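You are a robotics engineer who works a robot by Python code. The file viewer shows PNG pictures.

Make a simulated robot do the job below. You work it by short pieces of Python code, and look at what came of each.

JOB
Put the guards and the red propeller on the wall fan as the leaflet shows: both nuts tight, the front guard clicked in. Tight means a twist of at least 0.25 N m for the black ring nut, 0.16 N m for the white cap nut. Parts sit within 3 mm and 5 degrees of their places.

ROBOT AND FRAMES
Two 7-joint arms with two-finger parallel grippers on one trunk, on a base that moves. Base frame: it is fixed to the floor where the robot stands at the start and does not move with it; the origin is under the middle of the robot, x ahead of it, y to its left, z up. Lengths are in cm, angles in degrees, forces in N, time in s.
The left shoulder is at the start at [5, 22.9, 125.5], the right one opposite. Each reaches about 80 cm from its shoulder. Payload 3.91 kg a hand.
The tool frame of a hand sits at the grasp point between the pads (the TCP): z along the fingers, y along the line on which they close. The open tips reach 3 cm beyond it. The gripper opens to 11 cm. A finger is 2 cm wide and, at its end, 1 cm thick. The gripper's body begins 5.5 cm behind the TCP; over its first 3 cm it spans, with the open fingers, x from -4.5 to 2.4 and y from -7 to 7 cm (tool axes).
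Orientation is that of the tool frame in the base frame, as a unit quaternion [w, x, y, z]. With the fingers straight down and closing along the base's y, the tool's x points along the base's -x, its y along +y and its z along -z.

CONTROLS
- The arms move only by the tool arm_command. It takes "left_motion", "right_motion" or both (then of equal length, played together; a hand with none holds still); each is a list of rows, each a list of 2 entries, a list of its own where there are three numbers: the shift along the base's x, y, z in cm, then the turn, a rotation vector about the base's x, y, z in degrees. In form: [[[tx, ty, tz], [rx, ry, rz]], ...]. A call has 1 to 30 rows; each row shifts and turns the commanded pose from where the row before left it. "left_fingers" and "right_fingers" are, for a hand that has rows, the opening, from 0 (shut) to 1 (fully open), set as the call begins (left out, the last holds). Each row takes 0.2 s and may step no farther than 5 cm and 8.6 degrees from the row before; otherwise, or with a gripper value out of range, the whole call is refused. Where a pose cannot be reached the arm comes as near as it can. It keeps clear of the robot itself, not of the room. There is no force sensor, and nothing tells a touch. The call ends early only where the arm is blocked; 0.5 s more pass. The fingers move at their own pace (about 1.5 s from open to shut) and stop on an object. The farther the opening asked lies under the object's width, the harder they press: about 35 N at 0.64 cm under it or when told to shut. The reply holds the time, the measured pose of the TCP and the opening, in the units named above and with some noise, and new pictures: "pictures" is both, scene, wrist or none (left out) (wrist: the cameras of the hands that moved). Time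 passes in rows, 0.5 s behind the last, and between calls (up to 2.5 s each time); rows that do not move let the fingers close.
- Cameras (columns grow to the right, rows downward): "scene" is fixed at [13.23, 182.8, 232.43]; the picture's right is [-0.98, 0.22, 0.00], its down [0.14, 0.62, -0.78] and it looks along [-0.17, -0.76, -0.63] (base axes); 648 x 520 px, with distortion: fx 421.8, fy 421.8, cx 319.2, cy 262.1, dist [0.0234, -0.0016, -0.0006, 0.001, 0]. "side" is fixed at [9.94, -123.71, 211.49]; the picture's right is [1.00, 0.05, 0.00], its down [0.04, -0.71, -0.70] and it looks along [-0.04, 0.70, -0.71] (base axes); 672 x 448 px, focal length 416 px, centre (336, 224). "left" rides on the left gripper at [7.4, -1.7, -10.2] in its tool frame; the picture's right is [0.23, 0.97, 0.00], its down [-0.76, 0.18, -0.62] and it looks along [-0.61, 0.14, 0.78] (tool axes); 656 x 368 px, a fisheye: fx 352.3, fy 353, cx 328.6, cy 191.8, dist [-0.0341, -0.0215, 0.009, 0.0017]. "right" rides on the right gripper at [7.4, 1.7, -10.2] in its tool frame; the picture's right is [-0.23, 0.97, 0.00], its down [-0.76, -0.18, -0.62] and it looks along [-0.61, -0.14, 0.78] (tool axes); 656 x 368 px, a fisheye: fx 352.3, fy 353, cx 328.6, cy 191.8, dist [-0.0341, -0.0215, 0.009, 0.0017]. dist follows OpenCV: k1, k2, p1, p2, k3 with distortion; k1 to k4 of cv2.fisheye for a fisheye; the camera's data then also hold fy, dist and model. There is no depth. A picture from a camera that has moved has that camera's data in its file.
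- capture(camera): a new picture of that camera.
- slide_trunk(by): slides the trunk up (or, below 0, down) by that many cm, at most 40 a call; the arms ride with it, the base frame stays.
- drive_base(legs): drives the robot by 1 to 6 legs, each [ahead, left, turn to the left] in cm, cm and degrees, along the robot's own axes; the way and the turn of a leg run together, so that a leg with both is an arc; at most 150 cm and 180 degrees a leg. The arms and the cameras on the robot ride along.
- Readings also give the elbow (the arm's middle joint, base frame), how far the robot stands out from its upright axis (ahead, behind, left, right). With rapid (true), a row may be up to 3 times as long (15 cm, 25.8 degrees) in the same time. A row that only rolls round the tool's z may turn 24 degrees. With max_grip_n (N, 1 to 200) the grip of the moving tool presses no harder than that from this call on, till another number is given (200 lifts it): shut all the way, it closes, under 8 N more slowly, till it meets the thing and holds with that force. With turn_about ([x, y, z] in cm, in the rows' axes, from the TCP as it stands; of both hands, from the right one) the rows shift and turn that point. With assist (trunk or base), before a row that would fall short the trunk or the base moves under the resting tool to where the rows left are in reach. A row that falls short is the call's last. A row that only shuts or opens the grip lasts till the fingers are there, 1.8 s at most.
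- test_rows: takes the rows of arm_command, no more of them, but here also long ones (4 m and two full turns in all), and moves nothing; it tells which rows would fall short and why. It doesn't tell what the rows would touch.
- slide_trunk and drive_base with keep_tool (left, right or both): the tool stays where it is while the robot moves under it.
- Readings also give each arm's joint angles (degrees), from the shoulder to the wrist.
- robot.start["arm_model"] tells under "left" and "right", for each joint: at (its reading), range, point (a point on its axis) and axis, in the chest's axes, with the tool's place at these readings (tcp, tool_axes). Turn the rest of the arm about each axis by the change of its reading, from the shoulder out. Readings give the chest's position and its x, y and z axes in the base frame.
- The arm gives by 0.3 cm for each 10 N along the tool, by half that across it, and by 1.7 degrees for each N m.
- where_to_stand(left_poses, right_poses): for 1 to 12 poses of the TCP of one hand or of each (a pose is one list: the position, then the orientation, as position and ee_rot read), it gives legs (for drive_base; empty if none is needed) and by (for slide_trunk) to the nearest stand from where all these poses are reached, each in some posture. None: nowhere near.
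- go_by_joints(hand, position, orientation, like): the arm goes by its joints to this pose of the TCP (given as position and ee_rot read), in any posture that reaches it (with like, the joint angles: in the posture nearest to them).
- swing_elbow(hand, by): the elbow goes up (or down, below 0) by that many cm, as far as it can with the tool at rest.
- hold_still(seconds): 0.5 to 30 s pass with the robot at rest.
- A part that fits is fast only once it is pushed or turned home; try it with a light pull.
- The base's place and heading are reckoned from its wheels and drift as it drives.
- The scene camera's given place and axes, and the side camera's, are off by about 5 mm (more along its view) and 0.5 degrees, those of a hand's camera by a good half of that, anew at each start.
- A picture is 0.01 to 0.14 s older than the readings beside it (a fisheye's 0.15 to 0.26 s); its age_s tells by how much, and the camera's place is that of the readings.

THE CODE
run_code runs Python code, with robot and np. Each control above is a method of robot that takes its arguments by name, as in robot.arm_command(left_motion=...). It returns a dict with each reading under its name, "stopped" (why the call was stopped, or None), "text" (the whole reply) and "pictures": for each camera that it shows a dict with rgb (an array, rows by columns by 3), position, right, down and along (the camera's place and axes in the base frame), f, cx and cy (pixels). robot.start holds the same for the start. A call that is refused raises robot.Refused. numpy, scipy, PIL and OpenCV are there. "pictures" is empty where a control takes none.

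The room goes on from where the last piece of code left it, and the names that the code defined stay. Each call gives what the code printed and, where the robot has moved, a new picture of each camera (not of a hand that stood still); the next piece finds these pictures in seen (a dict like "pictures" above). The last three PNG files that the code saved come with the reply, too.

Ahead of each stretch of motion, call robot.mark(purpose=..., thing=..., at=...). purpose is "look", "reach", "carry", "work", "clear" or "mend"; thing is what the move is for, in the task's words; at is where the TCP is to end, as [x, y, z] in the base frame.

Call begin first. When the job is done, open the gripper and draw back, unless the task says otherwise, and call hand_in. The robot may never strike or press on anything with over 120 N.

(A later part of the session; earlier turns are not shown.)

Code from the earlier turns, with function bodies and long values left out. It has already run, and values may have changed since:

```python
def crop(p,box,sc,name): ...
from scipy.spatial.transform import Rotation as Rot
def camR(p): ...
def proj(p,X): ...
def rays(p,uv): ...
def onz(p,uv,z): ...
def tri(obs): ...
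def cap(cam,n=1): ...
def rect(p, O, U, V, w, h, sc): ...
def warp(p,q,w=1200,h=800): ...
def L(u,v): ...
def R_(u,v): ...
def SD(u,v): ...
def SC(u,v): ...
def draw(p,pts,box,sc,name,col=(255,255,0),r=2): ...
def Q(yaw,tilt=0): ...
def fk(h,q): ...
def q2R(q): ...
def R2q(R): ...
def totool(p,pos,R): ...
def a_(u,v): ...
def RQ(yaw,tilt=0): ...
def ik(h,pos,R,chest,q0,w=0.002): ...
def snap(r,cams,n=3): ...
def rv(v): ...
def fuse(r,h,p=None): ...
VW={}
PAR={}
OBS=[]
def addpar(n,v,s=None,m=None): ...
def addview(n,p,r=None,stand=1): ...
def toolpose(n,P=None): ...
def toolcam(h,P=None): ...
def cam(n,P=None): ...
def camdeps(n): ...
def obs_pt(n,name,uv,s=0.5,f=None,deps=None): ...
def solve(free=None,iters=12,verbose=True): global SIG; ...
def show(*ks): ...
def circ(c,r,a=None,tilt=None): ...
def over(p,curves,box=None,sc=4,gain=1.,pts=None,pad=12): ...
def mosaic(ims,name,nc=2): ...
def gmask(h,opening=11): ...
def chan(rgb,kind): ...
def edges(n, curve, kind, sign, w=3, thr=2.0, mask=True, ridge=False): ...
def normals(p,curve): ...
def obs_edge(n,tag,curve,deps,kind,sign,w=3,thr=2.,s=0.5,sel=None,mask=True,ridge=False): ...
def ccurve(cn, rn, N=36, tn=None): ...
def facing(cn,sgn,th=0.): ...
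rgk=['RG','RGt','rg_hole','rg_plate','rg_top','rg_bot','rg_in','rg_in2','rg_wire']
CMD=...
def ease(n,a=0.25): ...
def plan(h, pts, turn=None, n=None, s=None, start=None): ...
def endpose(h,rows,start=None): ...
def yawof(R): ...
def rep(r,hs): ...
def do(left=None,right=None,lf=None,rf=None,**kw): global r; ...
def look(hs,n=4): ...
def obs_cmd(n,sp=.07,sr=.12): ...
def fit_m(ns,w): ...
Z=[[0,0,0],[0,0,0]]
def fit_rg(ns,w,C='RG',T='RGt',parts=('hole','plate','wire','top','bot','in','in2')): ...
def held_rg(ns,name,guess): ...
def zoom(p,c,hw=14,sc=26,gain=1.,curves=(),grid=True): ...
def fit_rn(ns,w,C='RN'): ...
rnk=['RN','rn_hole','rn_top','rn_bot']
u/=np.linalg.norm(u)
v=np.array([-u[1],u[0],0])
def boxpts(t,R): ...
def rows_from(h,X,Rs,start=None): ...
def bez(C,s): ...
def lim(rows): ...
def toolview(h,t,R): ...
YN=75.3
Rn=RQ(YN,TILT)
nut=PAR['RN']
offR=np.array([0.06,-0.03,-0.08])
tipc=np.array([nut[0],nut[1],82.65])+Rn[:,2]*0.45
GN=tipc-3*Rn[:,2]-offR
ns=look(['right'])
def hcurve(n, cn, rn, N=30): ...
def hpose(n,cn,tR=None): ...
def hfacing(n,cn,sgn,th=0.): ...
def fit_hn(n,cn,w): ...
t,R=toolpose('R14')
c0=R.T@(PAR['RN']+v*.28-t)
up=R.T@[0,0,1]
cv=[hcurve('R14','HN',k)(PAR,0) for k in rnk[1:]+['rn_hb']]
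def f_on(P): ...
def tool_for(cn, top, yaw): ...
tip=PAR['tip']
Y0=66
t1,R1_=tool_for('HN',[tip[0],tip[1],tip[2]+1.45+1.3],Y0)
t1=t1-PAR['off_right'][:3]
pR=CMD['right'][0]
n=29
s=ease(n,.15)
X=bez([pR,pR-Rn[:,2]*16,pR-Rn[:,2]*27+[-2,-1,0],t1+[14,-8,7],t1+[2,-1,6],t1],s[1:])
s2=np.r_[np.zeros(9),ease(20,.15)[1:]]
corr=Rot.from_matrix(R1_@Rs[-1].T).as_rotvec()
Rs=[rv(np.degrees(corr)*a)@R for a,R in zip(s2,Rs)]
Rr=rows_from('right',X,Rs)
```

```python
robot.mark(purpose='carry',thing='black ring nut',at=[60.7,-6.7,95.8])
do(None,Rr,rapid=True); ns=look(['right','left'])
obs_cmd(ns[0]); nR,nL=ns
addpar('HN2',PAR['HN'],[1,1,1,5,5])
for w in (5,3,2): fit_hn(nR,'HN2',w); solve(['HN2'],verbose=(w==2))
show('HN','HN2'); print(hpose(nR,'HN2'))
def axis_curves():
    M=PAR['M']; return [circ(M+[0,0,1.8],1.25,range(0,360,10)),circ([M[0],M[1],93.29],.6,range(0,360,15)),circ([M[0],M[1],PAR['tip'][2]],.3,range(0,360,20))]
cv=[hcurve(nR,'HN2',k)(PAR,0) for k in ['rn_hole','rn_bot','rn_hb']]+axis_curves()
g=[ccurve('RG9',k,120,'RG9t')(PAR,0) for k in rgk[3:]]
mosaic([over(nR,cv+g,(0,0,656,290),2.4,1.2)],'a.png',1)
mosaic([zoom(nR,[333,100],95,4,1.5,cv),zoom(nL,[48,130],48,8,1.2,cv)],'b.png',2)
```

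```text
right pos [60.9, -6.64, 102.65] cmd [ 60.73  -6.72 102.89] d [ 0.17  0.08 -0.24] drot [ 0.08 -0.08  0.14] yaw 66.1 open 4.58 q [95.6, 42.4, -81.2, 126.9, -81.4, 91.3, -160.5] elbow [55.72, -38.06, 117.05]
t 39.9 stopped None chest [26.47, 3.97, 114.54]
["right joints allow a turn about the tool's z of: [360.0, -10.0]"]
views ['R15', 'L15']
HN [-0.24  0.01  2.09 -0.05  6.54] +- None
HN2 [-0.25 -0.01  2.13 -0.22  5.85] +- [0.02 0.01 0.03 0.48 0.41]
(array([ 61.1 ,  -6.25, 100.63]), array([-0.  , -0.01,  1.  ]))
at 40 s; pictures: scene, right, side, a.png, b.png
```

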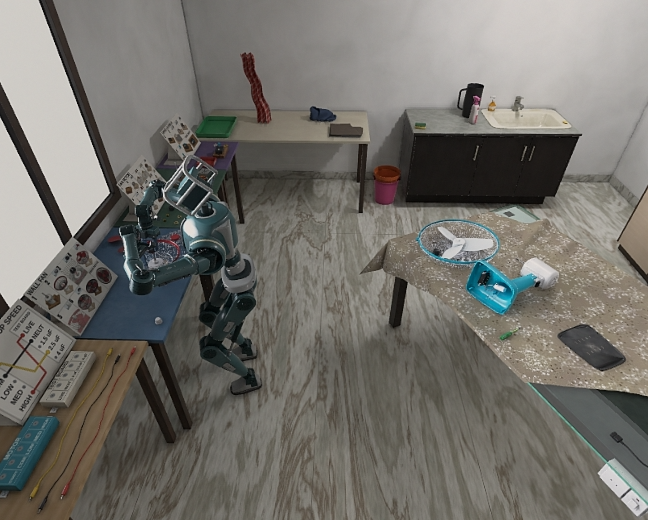

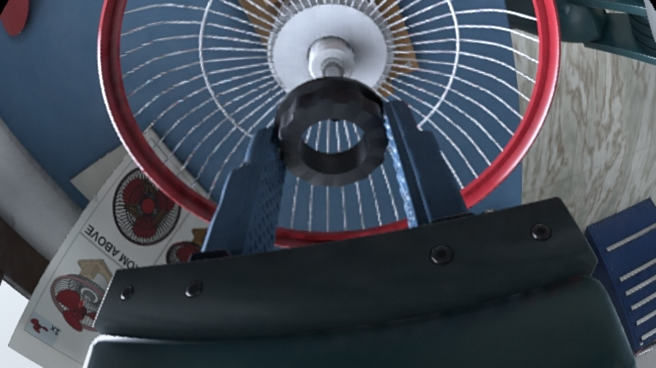

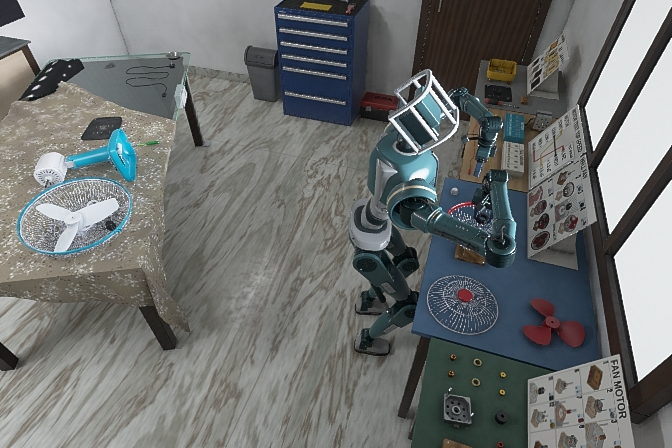

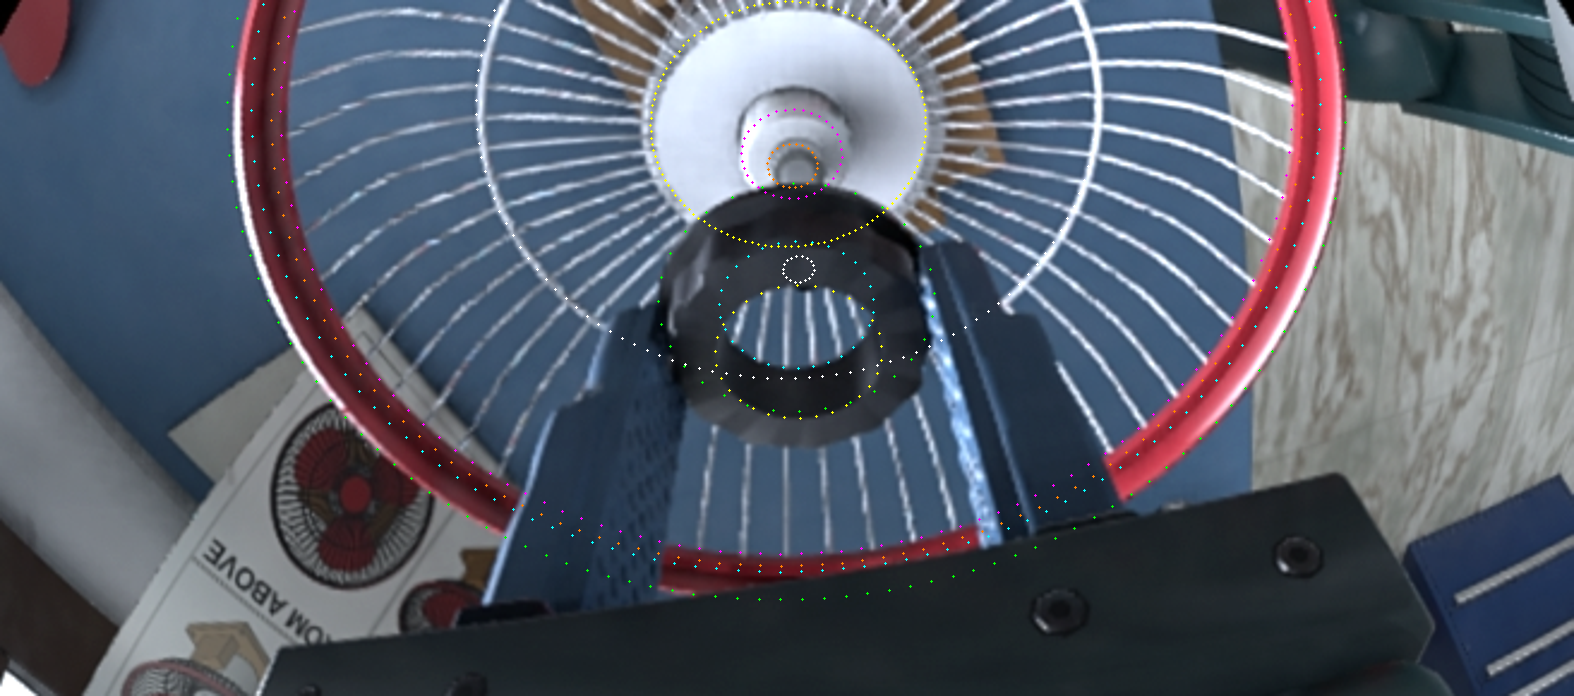

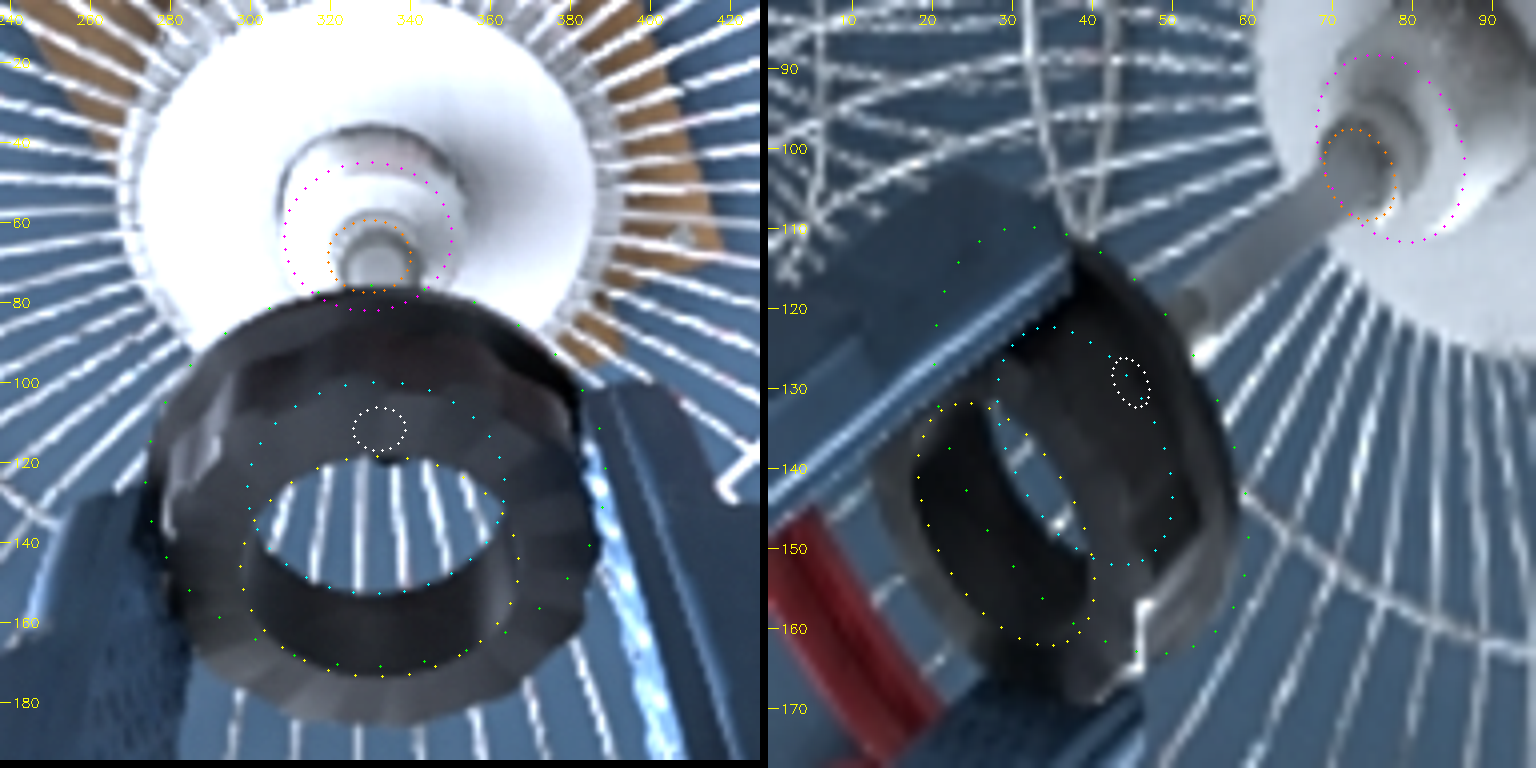

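```python
def cross_hn(nL,nR,cn,w):
    dp=[cn]+camdeps(nR)
    obs_edge(nL,'x_hole',hcurve(nR,cn,'rn_hole'),dp+['rn_hole'],'R',1,w,s=.5,sel=hfacing(nR,cn,-1,.1),thr=1.5)
    obs_edge(nL,'x_hb',hcurve(nR,cn,'rn_hb'),dp+['rn_hb'],'B',-1,w,s=.5,sel=hfacing(nR,cn,-1,.6),thr=3)
    obs_edge(nL,'x_bot',hcurve(nR,cn,'rn_bot'),dp+['rn_bot'],'B',1,w,s=.5,sel=hfacing(nR,cn,1,.2),thr=5)
OBS[:]=[b for b in OBS if 'HN2' not in b['deps']]
obs_cmd(nL)
for w in (4,2):
    fit_rg([nR,nL],w,'RG9','RG9t',('plate','wire','top','in')); fit_hn(nR,'HN',2); cross_hn(nL,nR,'HN',w); solve(verbose=(w==2))
show('HN','tip','RG9','v_'+nR,'he_right'); top,ax=hpose(nR,'HN'); print(top,np.degrees(ax),'bottom',top-1.46*ax)
print(toolpose(nR)[0]-CMD['right'][0])
addpar('boss',[1.25,1.8])
for w in (3,2):
    for n in ('L10','R10','L11','R11'):
        if w==3 and n in ('L10','L11'): pass
        obs_edge(n,'boss',ccurve('M','boss',30),['M','boss'],'lum',-1,w,s=.6,sel=facing('M',1,.25),thr=2)
    solve(['boss'],verbose=False)
show('boss'); print(PAR['M'][2]+PAR['boss'][1])
```

```text
big ('R1', 'gd') 1.2
  big ('L8', 'tip') 1.21
HN [-0.2   0.01  2.06  0.27  6.38] +- [0.03 0.01 0.11 0.26 0.26]
tip [60.89 -6.29 98.14] +- [0.04 0.02 0.11]
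RG9 [60.94 -6.31 91.09] +- [0.04 0.02 0.11]
v_R15 [-0.08 -0.11  0.04 -0.04 -0.    0.01] +- [0.03 0.03 0.03 0.06 0.06 0.06]
he_right [-0.12 -0.03 -0.1   0.28 -0.23  0.4 ] +- [0.04 0.02 0.1  0.04 0.06 0.05]
[ 60.97  -6.4  100.74] [-0.45 -0.02 57.29] bottom [60.98 -6.4  99.28]
[ 0.07 -0.08 -0.12]
boss [1.24 1.72] +- [0.03 0.05]
92.62364776733084
at 40 s; pictures: none, as the robot has not moved
```

```python
tip=PAR['tip']; bot=top-1.46*ax; d=np.array([tip[0]-bot[0],tip[1]-bot[1],93.15-bot[2]]); print(d)
p=CMD['right'][0]
do(None,plan('right',[p+d*[1,1,.2],p+d],None,7)); nR,nL=look(['right','left']); obs_cmd(nR); obs_cmd(nL)
for w in (4,2):
    fit_rg([nR,nL],w,'RG9','RG9t',('plate','wire','top','in')); fit_hn(nR,'HN',2); cross_hn(nL,nR,'HN',w); solve(verbose=(w==2))
show('HN','tip','RG9','v_'+nR,'he_right'); top,ax=hpose(nR,'HN'); print(top,np.degrees(ax),'bottom',top-1.46*ax)
cv=[hcurve(nR,'HN',k)(PAR,0) for k in ['rn_hole','rn_bot','rn_hb']]+axis_curves()
mosaic([zoom(nR,[333,150],95,4,1.3,cv),zoom(nL,[62,110],48,8,1.2,cv)],'b.png',2)
```

```text
[-0.09  0.11 -6.13]
right pos [60.8, -6.68, 96.73] cmd [60.64 -6.61 96.76] d [ 0.16 -0.07 -0.03] drot [ 0.09 -0.06 -0.12] yaw 65.9 open 4.58 q [88.4, 42.9, -86.4, 128.8, -91.6, 86.5, -159.9] elbow [55.73, -38.65, 114.41]
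t 41.9 stopped None chest [26.47, 3.97, 114.54]
["right joints allow a turn about the tool's z of: [330.0, -10.0]"]
views ['R16', 'L16']
  big ('R1', 'gd') 1.19
  big ('L8', 'tip') 1.23
  big ('R16', 'h_hole') 1.13
  big ('L16', 'x_hole') 1.18
HN [-0.19  0.01  2.04  0.26  6.41] +- [0.03 0.01 0.1  0.22 0.23]
tip [60.88 -6.29 98.16] +- [0.03 0.02 0.1 ]
RG9 [60.92 -6.31 91.11] +- [0.03 0.02 0.11]
v_R16 [-0.02 -0.03 -0.02 -0.06 -0.05  0.05] +- [0.03 0.03 0.02 0.06 0.05 0.06]
he_right [-0.12 -0.02 -0.12  0.3  -0.21  0.4 ] +- [0.04 0.02 0.1  0.04 0.05 0.05]
[60.9  -6.32 94.66] [-0.4   0.02 57.29] bottom [60.91 -6.32 93.2 ]
at 42 s; pictures: scene, right, side, b.png
```

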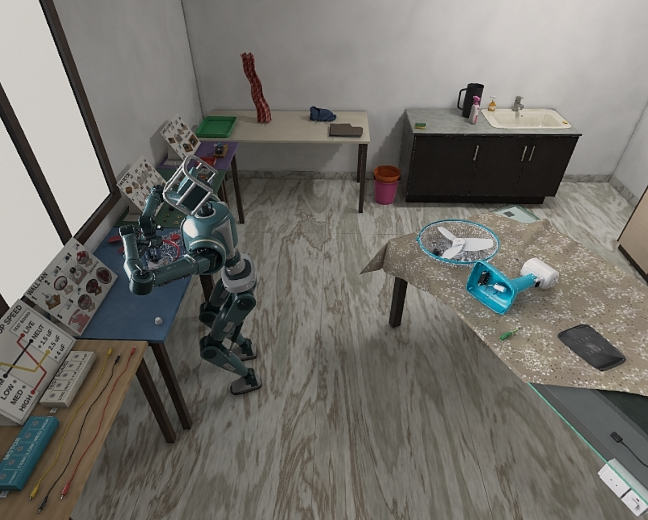

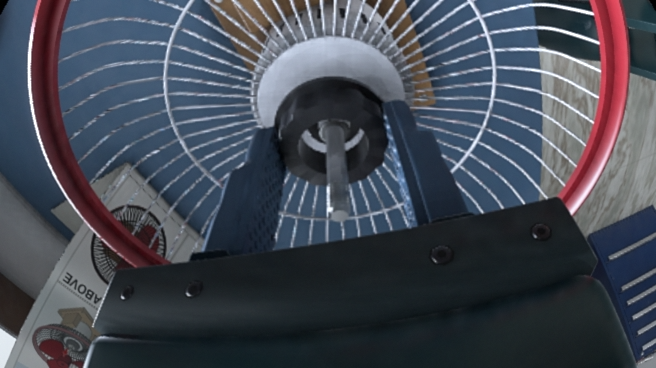

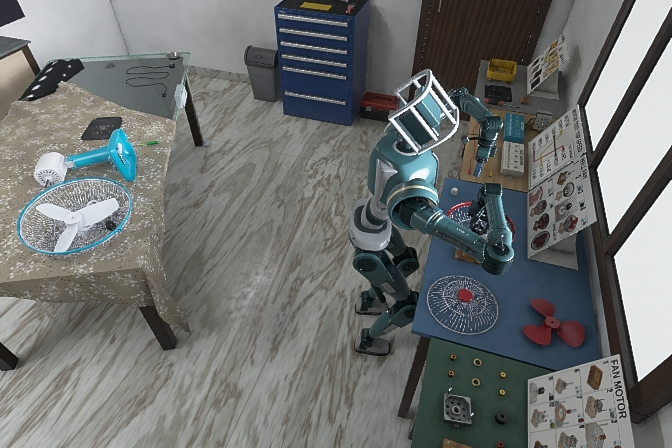

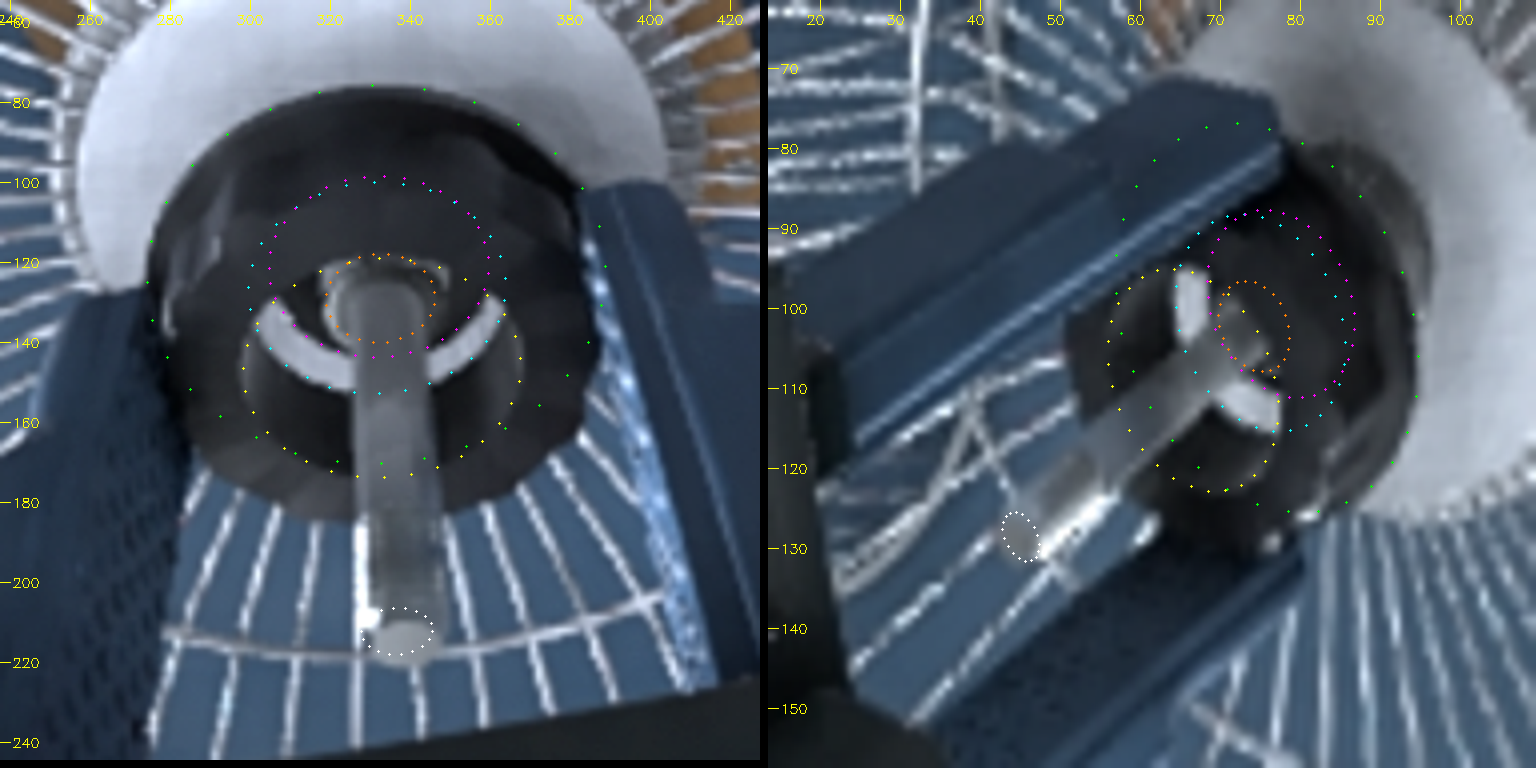

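```python
obs_pt(nR,'tip',[338.3,215.2],.5); obs_pt(nL,'tip',[44.8,128.7],.5)
OBS[:]=[b for b in OBS if b['tag'] not in (('R16','h_hole'),('L16','x_hole'))]
solve(); top,ax=hpose(nR,'HN'); bot=top-1.46*ax; tip=PAR['tip']; print(bot,tip,PAR['M'],PAR['RG9'], toolpose(nR)[0]-CMD['right'][0])
d=np.array([tip[0]-bot[0],tip[1]-bot[1],-1.05]); p=CMD['right'][0]
do(None,plan('right',[p+d*[1,1,.2],p+d],None,4))
def state(cn0='HN',gain=1.3,both=True):
    ns=look(['right','left'] if both else ['right']); nR=ns[0]; cn='H_'+nR
    addpar(cn,PAR[cn0],[.5,.5,.5,3,3])
    for w in (5,3,2):
        fit_rg([nR],w,'RG9','RG9t',('wire','top','in')); fit_hn(nR,cn,w); solve([cn,'v_'+nR],verbose=(w==2))
    top,ax=hpose(nR,cn); t,R=toolpose(nR)
    print('in hand',PAR[cn],'bottom',top-1.46*ax,'tilt',np.degrees(ax[:2]))
    print('tool-cmd',t-CMD['right'][0],np.degrees(Rot.from_matrix(R@CMD['right'][1].T).as_rotvec()))
    cv=[hcurve(nR,cn,k)(PAR,0) for k in ['rn_hole','rn_bot','rn_hb']]+axis_curves()
    ims=[zoom(nR,[333,150],95,4,gain,cv)]
    if both: ims.append(zoom(ns[1],[66,106],48,8,1.2,cv))
    mosaic(ims,'b.png',2); return ns
ns=state()
```

```text
big ('R1', 'gd') 1.19
  big ('L8', 'tip') 1.22
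[60.9  -6.34 93.18] [60.86 -6.28 98.19] [60.87 -6.29 90.93] [60.92 -6.32 91.09] [ 0.1  -0.1  -0.12]
right pos [60.68, -6.45, 95.72] cmd [60.6  -6.55 95.71] d [0.08 0.1  0.01] drot [ 0.09 -0.06 -0.12] yaw 65.9 open 4.58 q [87.2, 42.7, -87.4, 128.7, -93.5, 85.7, -159.8] elbow [55.76, -38.34, 113.48]
t 42.9 stopped None chest [26.47, 3.97, 114.54]
["right joints allow a turn about the tool's z of: [330.0, -10.0]"]
views ['R17', 'L17']
in hand [-0.16 -0.05  2.12 -2.13  2.29] bottom [60.89 -6.13 92.12] tilt [ 0.1 -4.7]
tool-cmd [ 0.08 -0.05 -0.05] [-0.03 -0.08 -0.06]
at 43 s; pictures: scene, right, side, b.png
```

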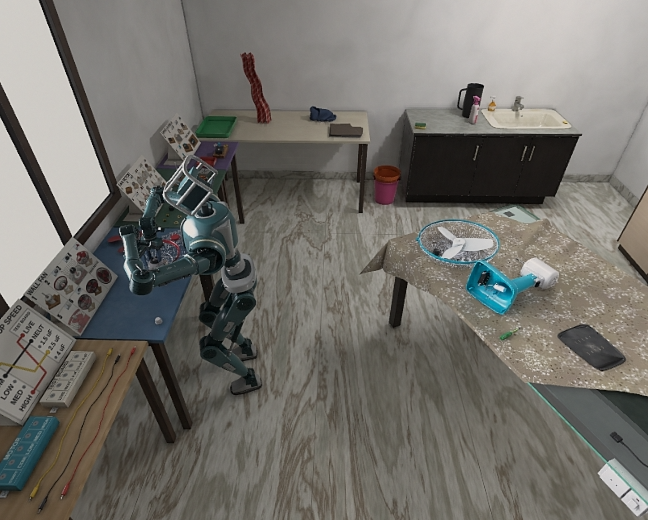

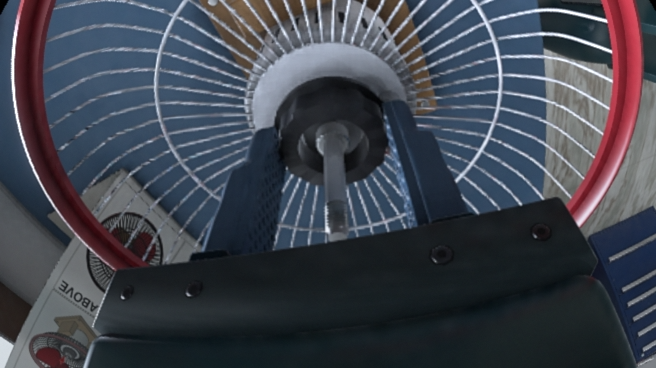

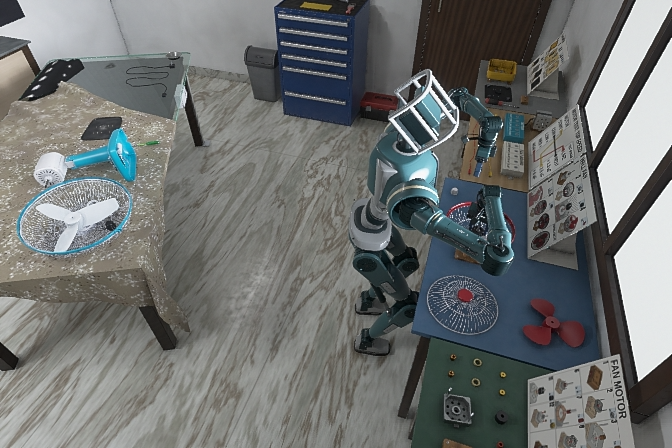

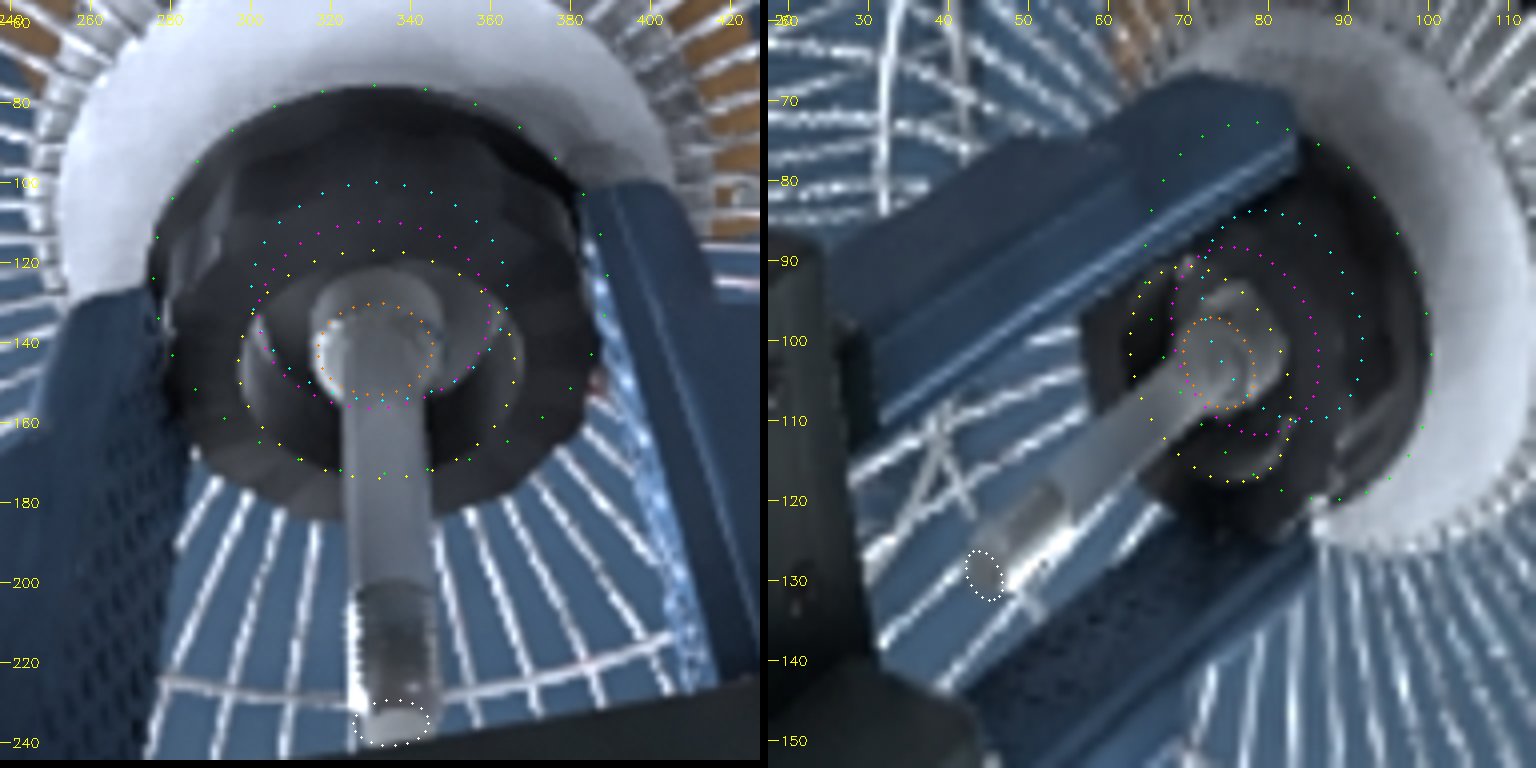

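```python
OBS[:]=[b for b in OBS if 'H_R17' not in b['deps']]
def state(cn='HN',gain=1.3,both=True,ref='R16'):
    ns=look(['right','left'] if both else ['right']); nR=ns[0]
    for w in (6,3,2):
        fit_rg([nR],w,'RG9','RG9t',('wire','top','in')); solve(['v_'+nR],verbose=(w==2))
    top,ax=hpose(nR,cn); t,R=toolpose(nR)
    print('bottom',top-1.46*ax,'tilt',np.degrees(ax[:2]))
    print('tool-cmd',t-CMD['right'][0],np.degrees(Rot.from_matrix(R@CMD['right'][1].T).as_rotvec()))
    cv=[hcurve(nR,cn,k)(PAR,0) for k in ['rn_hole','rn_bot']]+axis_curves()
    ims=[zoom(nR,[333,150],95,4,gain,cv)]
    if both: ims.append(zoom(ns[1],[66,106],48,8,1.2,cv))
    mosaic(ims,'b.png',2); return ns
solve(['v_R17']); print(toolpose('R17')[0]-CMD['right'][0])
do(None,plan('right',[CMD['right'][0]+[0,0,-.5]],None,2)); ns=state()
```

```text
[ 0.08 -0.05 -0.05]
right pos [60.67, -6.52, 95.37] cmd [60.6  -6.55 95.21] d [0.07 0.03 0.16] drot [ 0.09 -0.06 -0.12] yaw 65.9 open 4.58 q [86.9, 42.8, -87.6, 128.6, -93.8, 85.6, -159.8] elbow [55.68, -38.26, 113.01]
t 43.5 stopped None chest [26.43, 3.95, 114.55]
["right joints allow a turn about the tool's z of: [330.0, -10.0]"]
views ['R18', 'L18']
bottom [60.84 -6.25 91.93] tilt [-0.45  0.06]
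tool-cmd [ 0.07 -0.07  0.18] [-0.03 -0.07 -0.14]
at 44 s; pictures: scene, side, b.png
```

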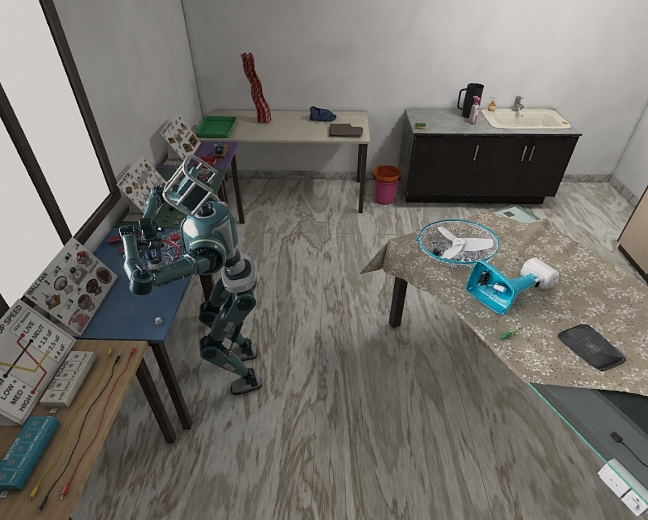

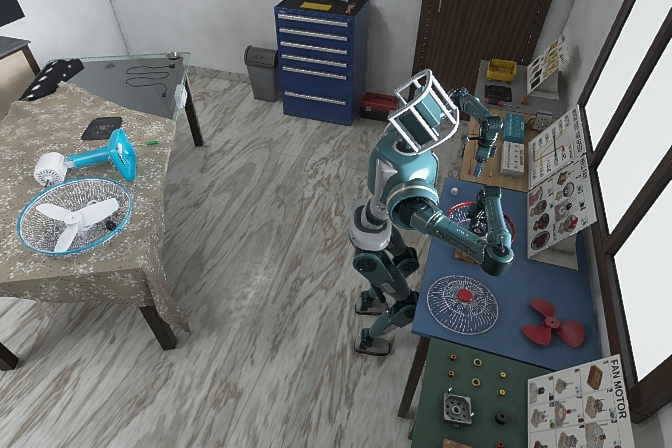

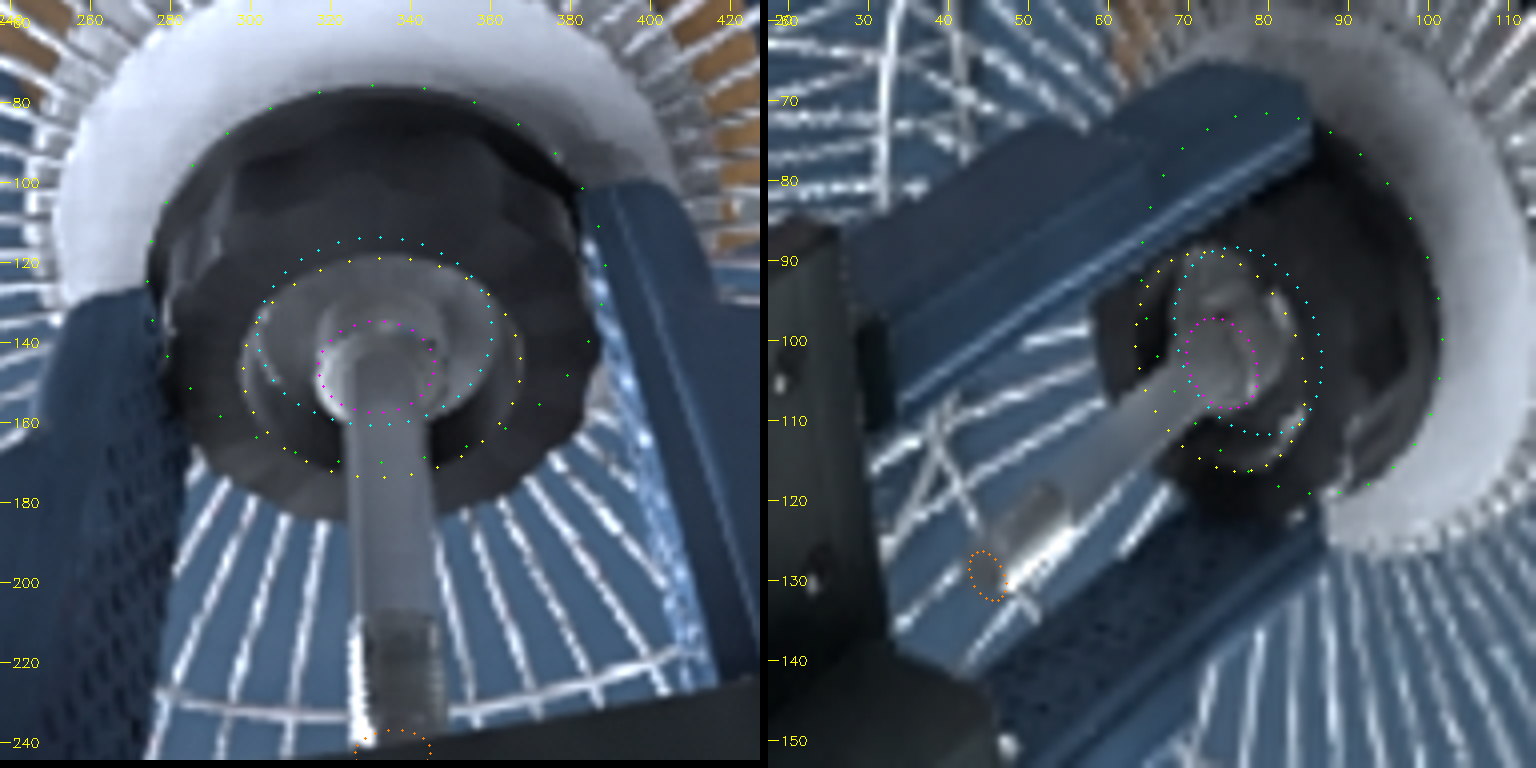

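```python
def screw_rows(h,centre,deg,dz,n,a=.15):
    p,R=CMD[h]; s=ease(n,a)[1:]; c=np.array([centre[0],centre[1],0.])
    X=[rv([0,0,-deg*k])@(p-c)+c+[0,0,dz*k] for k in s]; Rs=[rv([0,0,-deg*k])@R for k in s]
    return rows_from(h,X,Rs)
AX=PAR['tip'][:2]-[0.08,-0.06]
print(AX,hpose(None,'HN',CMD['right'])[0])
AXc=(AX+hpose(None,'HN',CMD['right'])[0][:2])/2
Rr=screw_rows('right',AXc,150,-0.11,21); print(lim(Rr)); t=robot.test_rows(right_motion=Rr)['text']; print(t)
robot.mark(purpose='work',thing='black ring nut',at=[60.9,-6.3,94.6])
if t.startswith('every'):
    do(None,Rr); ns=state()
```

```text
[60.78 -6.22] [60.75 -6.18 93.21]
(np.float64(0.06), np.float64(8.29))
every row is in reach
right pos [60.73, -5.81, 95.31] cmd [60.73 -5.81 95.1 ] d [-0.    0.    0.21] drot [-0.11 -0.04  0.01] yaw -84.0 open 4.58 q [84.0, 32.3, -85.1, 122.7, -94.0, 100.9, -5.7] elbow [58.62, -33.52, 112.02]
t 48.1 stopped None chest [26.52, 4.09, 114.75]
["right joints allow a turn about the tool's z of: [180.0, -160.0]"]
views ['R19', 'L19']
bottom [60.83 -6.25 91.8 ] tilt [0.17 0.37]
tool-cmd [ 0.04 -0.02  0.17] [-0.2  -0.18 -0.  ]
at 48 s; pictures: scene, right, side, b.png
```

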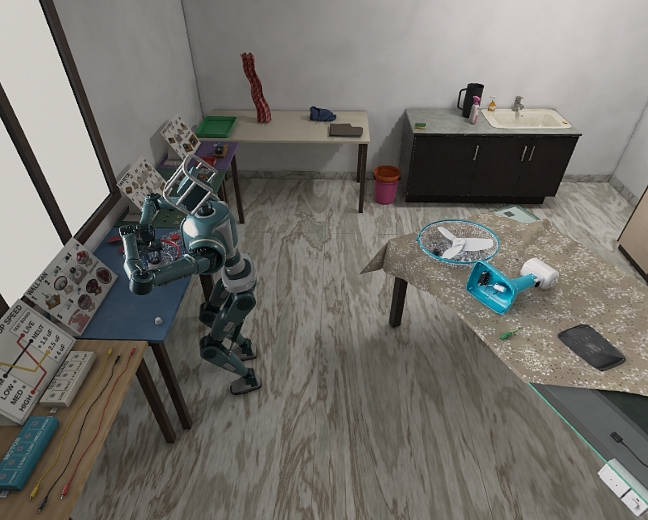

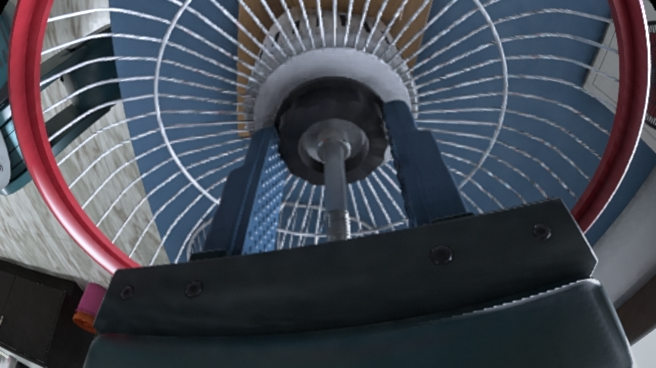

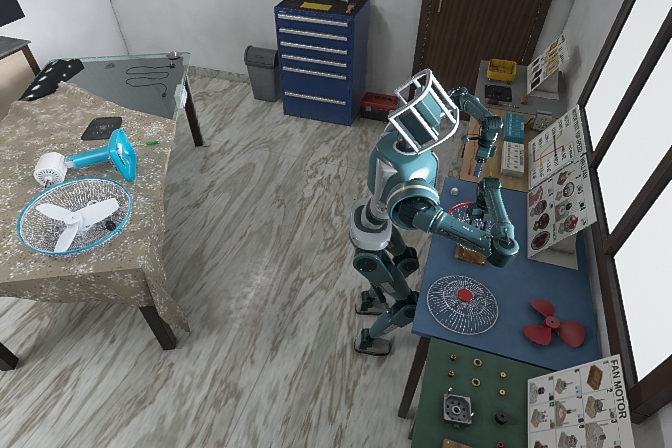

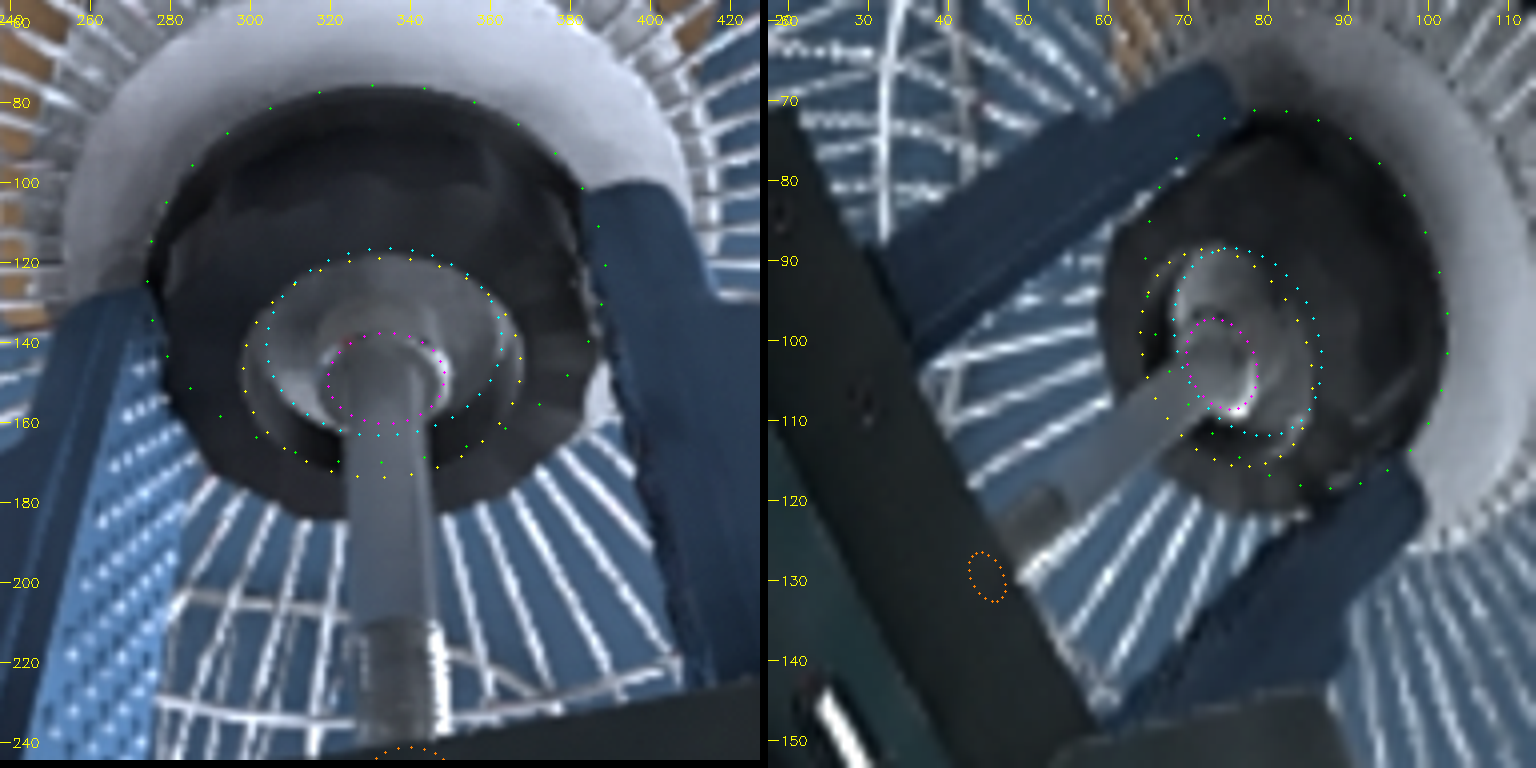

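```python
Rr=screw_rows('right',AXc,168,-0.11,24,.1); print(lim(Rr)); t=robot.test_rows(right_motion=Rr)['text']; print(t)
if t.startswith('every'):
    do(None,Rr); ns=state()
```

```text
(np.float64(0.05), np.float64(7.69))
every row is in reach
right pos [60.93, -6.57, 95.08] cmd [60.88 -6.57 94.99] d [0.05 0.   0.09] drot [-0.04 -0.09  0.09] yaw 108.1 open 4.53 q [80.3, 41.7, -80.6, 124.8, -91.5, 90.7, 154.5] elbow [56.17, -38.02, 110.87]
t 53.1 stopped None chest [26.38, 4.02, 114.56]
["right joints allow a turn about the tool's z of: [10.0, -320.0]"]
views ['R20', 'L20']
bottom [60.84 -6.27 91.7 ] tilt [-0.34 -0.15]
tool-cmd [ 0.09 -0.07  0.18] [-0.08 -0.03  0.14]
at 53 s; pictures: scene, right, side, b.png
```

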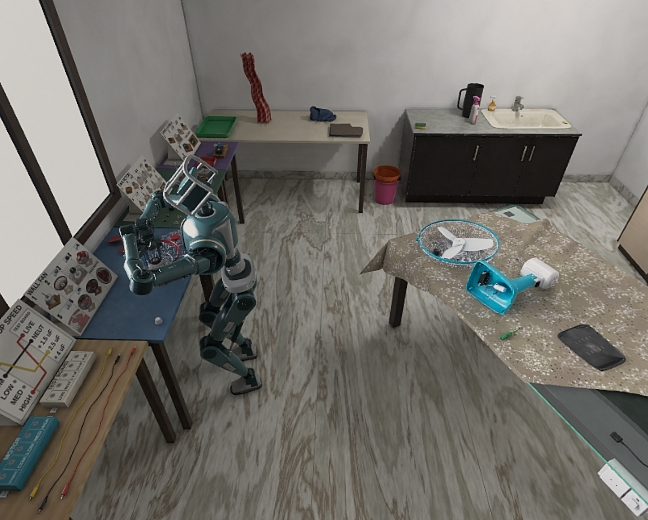

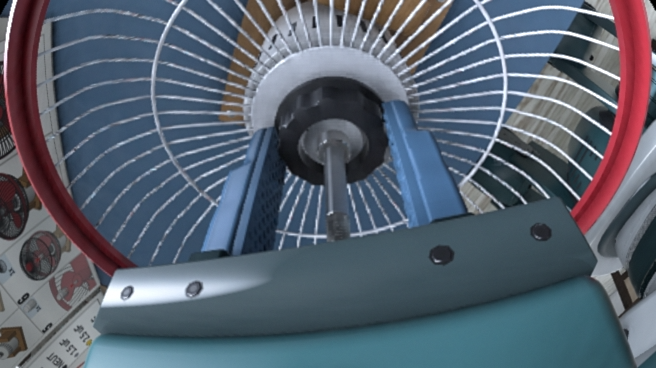

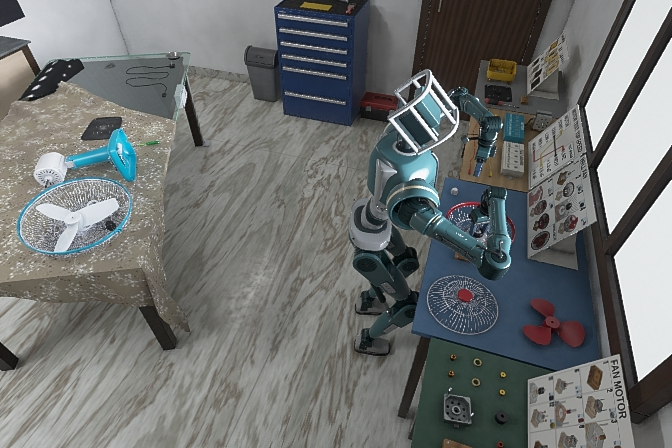

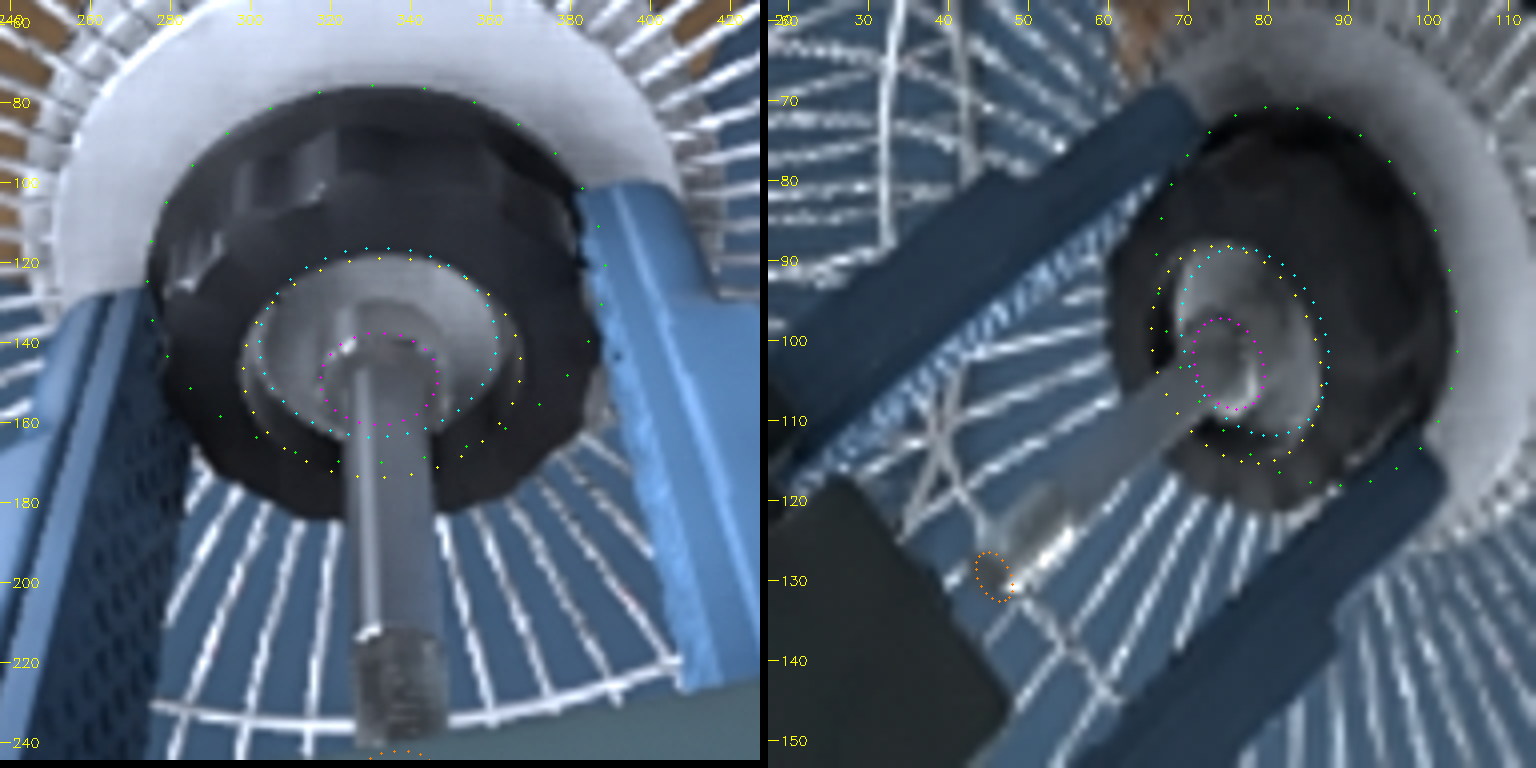

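```python
for n in ('R19','R20'): fit_rg([n],2,'RG9','RG9t',('wire','top','in'))
solve(); show('tip','RG9','RG9t','he_right','off_right','HN')
for n in ('R16','R17','R18','R19','R20'):
    top,ax=hpose(n,'HN'); print(n,top-1.46*ax,toolpose(n)[0]-VW[n]['cmd'][0])
zb=(top-1.46*ax)[2]
offR=np.array([0.07,-0.05,-0.08])
y_now=yawof(CMD['right'][1]); print(y_now)
Y1=68.
tgt=np.array([PAR['tip'][0],PAR['tip'][1],zb+0.5+3])-offR
p,R=CMD['right']; n=16; s=ease(n,.12)[1:]; tot=Y1+360-y_now
E=Rot.from_matrix(RQ(y_now).T@R).as_rotvec(); c=np.array([tgt[0],tgt[1],0])
X=[p+[0,0,.2],p+[0,0,.2]]; Rs=[R,R]
for k in s:
    f=max(0,1-2*k); Rs.append(RQ(y_now+tot*k)@Rot.from_rotvec(E*f).as_matrix())
    X.append(c+rv([0,0,tot*k])@((p-c)*[1,1,0])*f+[0,0,(p[2]+.2)*f+tgt[2]*(1-f)])
Rr=rows_from('right',X,Rs); print(lim(Rr),tgt); t=robot.test_rows(right_motion=Rr)['text']; print(t)
if t.startswith('every'):
    do(None,Rr,None,6.3,rapid=True)
    do(None,[Z],None,0,max_grip_n=12)
    nR,nL=look(['right','left']); obs_cmd(nR)
    addpar('HN3',[0,0,2.04,0,0],[.5,.5,.5,.3,.3])
    for w in (5,3,2):
        fit_rg([nR],w,'RG9','RG9t',('wire','top','in')); fit_hn(nR,'HN3',w); OBS[:]=[b for b in OBS if b['tag']!=(nR,'h_hb')]; solve(['HN3','v_'+nR],verbose=(w==2))
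    show('HN3'); print(hpose(nR,'HN3'),toolpose(nR)[0]-CMD['right'][0])
    cv=[hcurve(nR,'HN3',k)(PAR,0) for k in ['rn_hole','rn_bot']]+axis_curves()
    mosaic([zoom(nR,[333,150],95,4,1.3,cv),zoom(nL,[66,106],48,8,1.2,cv)],'b.png',2)
```

```text
big ('R1', 'gd') 1.16
  big ('L8', 'tip') 1.24
  big ('R16', 'tip') 1.28
tip [60.86 -6.28 98.23] +- [0.02 0.02 0.1 ]
RG9 [60.92 -6.31 91.14] +- [0.02 0.02 0.1 ]
RG9t [0.14 0.09] +- [0.06 0.05]
he_right [-0.1  -0.02 -0.17  0.27 -0.19  0.41] +- [0.03 0.02 0.1  0.03 0.05 0.05]
off_right [ 0.07 -0.03 -0.07 -0.03 -0.    0.11] +- [0.03 0.03 0.03 0.05 0.05 0.05]
HN [-0.17  0.02  1.99  0.28  6.45] +- [0.02 0.01 0.1  0.23 0.24]
R16 [60.9  -6.33 93.22] [ 0.11 -0.08 -0.11]
R17 [60.85 -6.21 92.25] [ 0.09 -0.02 -0.04]
R18 [60.83 -6.24 91.97] [ 0.07 -0.05  0.19]
R19 [60.82 -6.24 91.86] [ 0.02 -0.02  0.18]
R20 [60.83 -6.25 91.75] [ 0.09 -0.05  0.18]
108.00253784042619
(np.float64(0.2), np.float64(22.51)) [60.79 -6.23 95.33]
every row is in reach
right pos [60.82, -6.25, 95.23] cmd [60.79 -6.23 95.33] d [ 0.03 -0.02 -0.1 ] drot [-0.   -0.    0.14] yaw 68.1 open 6.27 q [84.5, 37.7, -85.9, 124.8, -93.2, 93.0, -161.2] elbow [57.39, -35.99, 112.82]
t 57.2 stopped None chest [26.47, 4.11, 115.01]
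["right joints allow a turn about the tool's z of: [330.0, -10.0]"]
right pos [60.79, -6.26, 95.23] cmd [60.79 -6.23 95.33] d [-0.   -0.03 -0.1 ] drot [-0.   -0.    0.14] yaw 68.1 open 4.59 q [84.5, 37.7, -85.9, 124.8, -93.2, 93.0, -161.2] elbow [57.39, -35.99, 112.82]
t 59.1 stopped None chest [26.47, 4.1, 115.01]
["right joints allow a turn about the tool's z of: [330.0, -10.0]"]
views ['R21', 'L21']
  big ('R21', 'h_hole') 1.01
HN3 [-0.07  0.06  1.98  0.03 -0.07] +- [0.02 0.01 0.04 0.3  0.3 ]
(array([60.79, -6.21, 93.19]), array([-0., -0.,  1.])) [ 0.03 -0.07 -0.15]
at 59 s; pictures: scene, right, side, b.png
```

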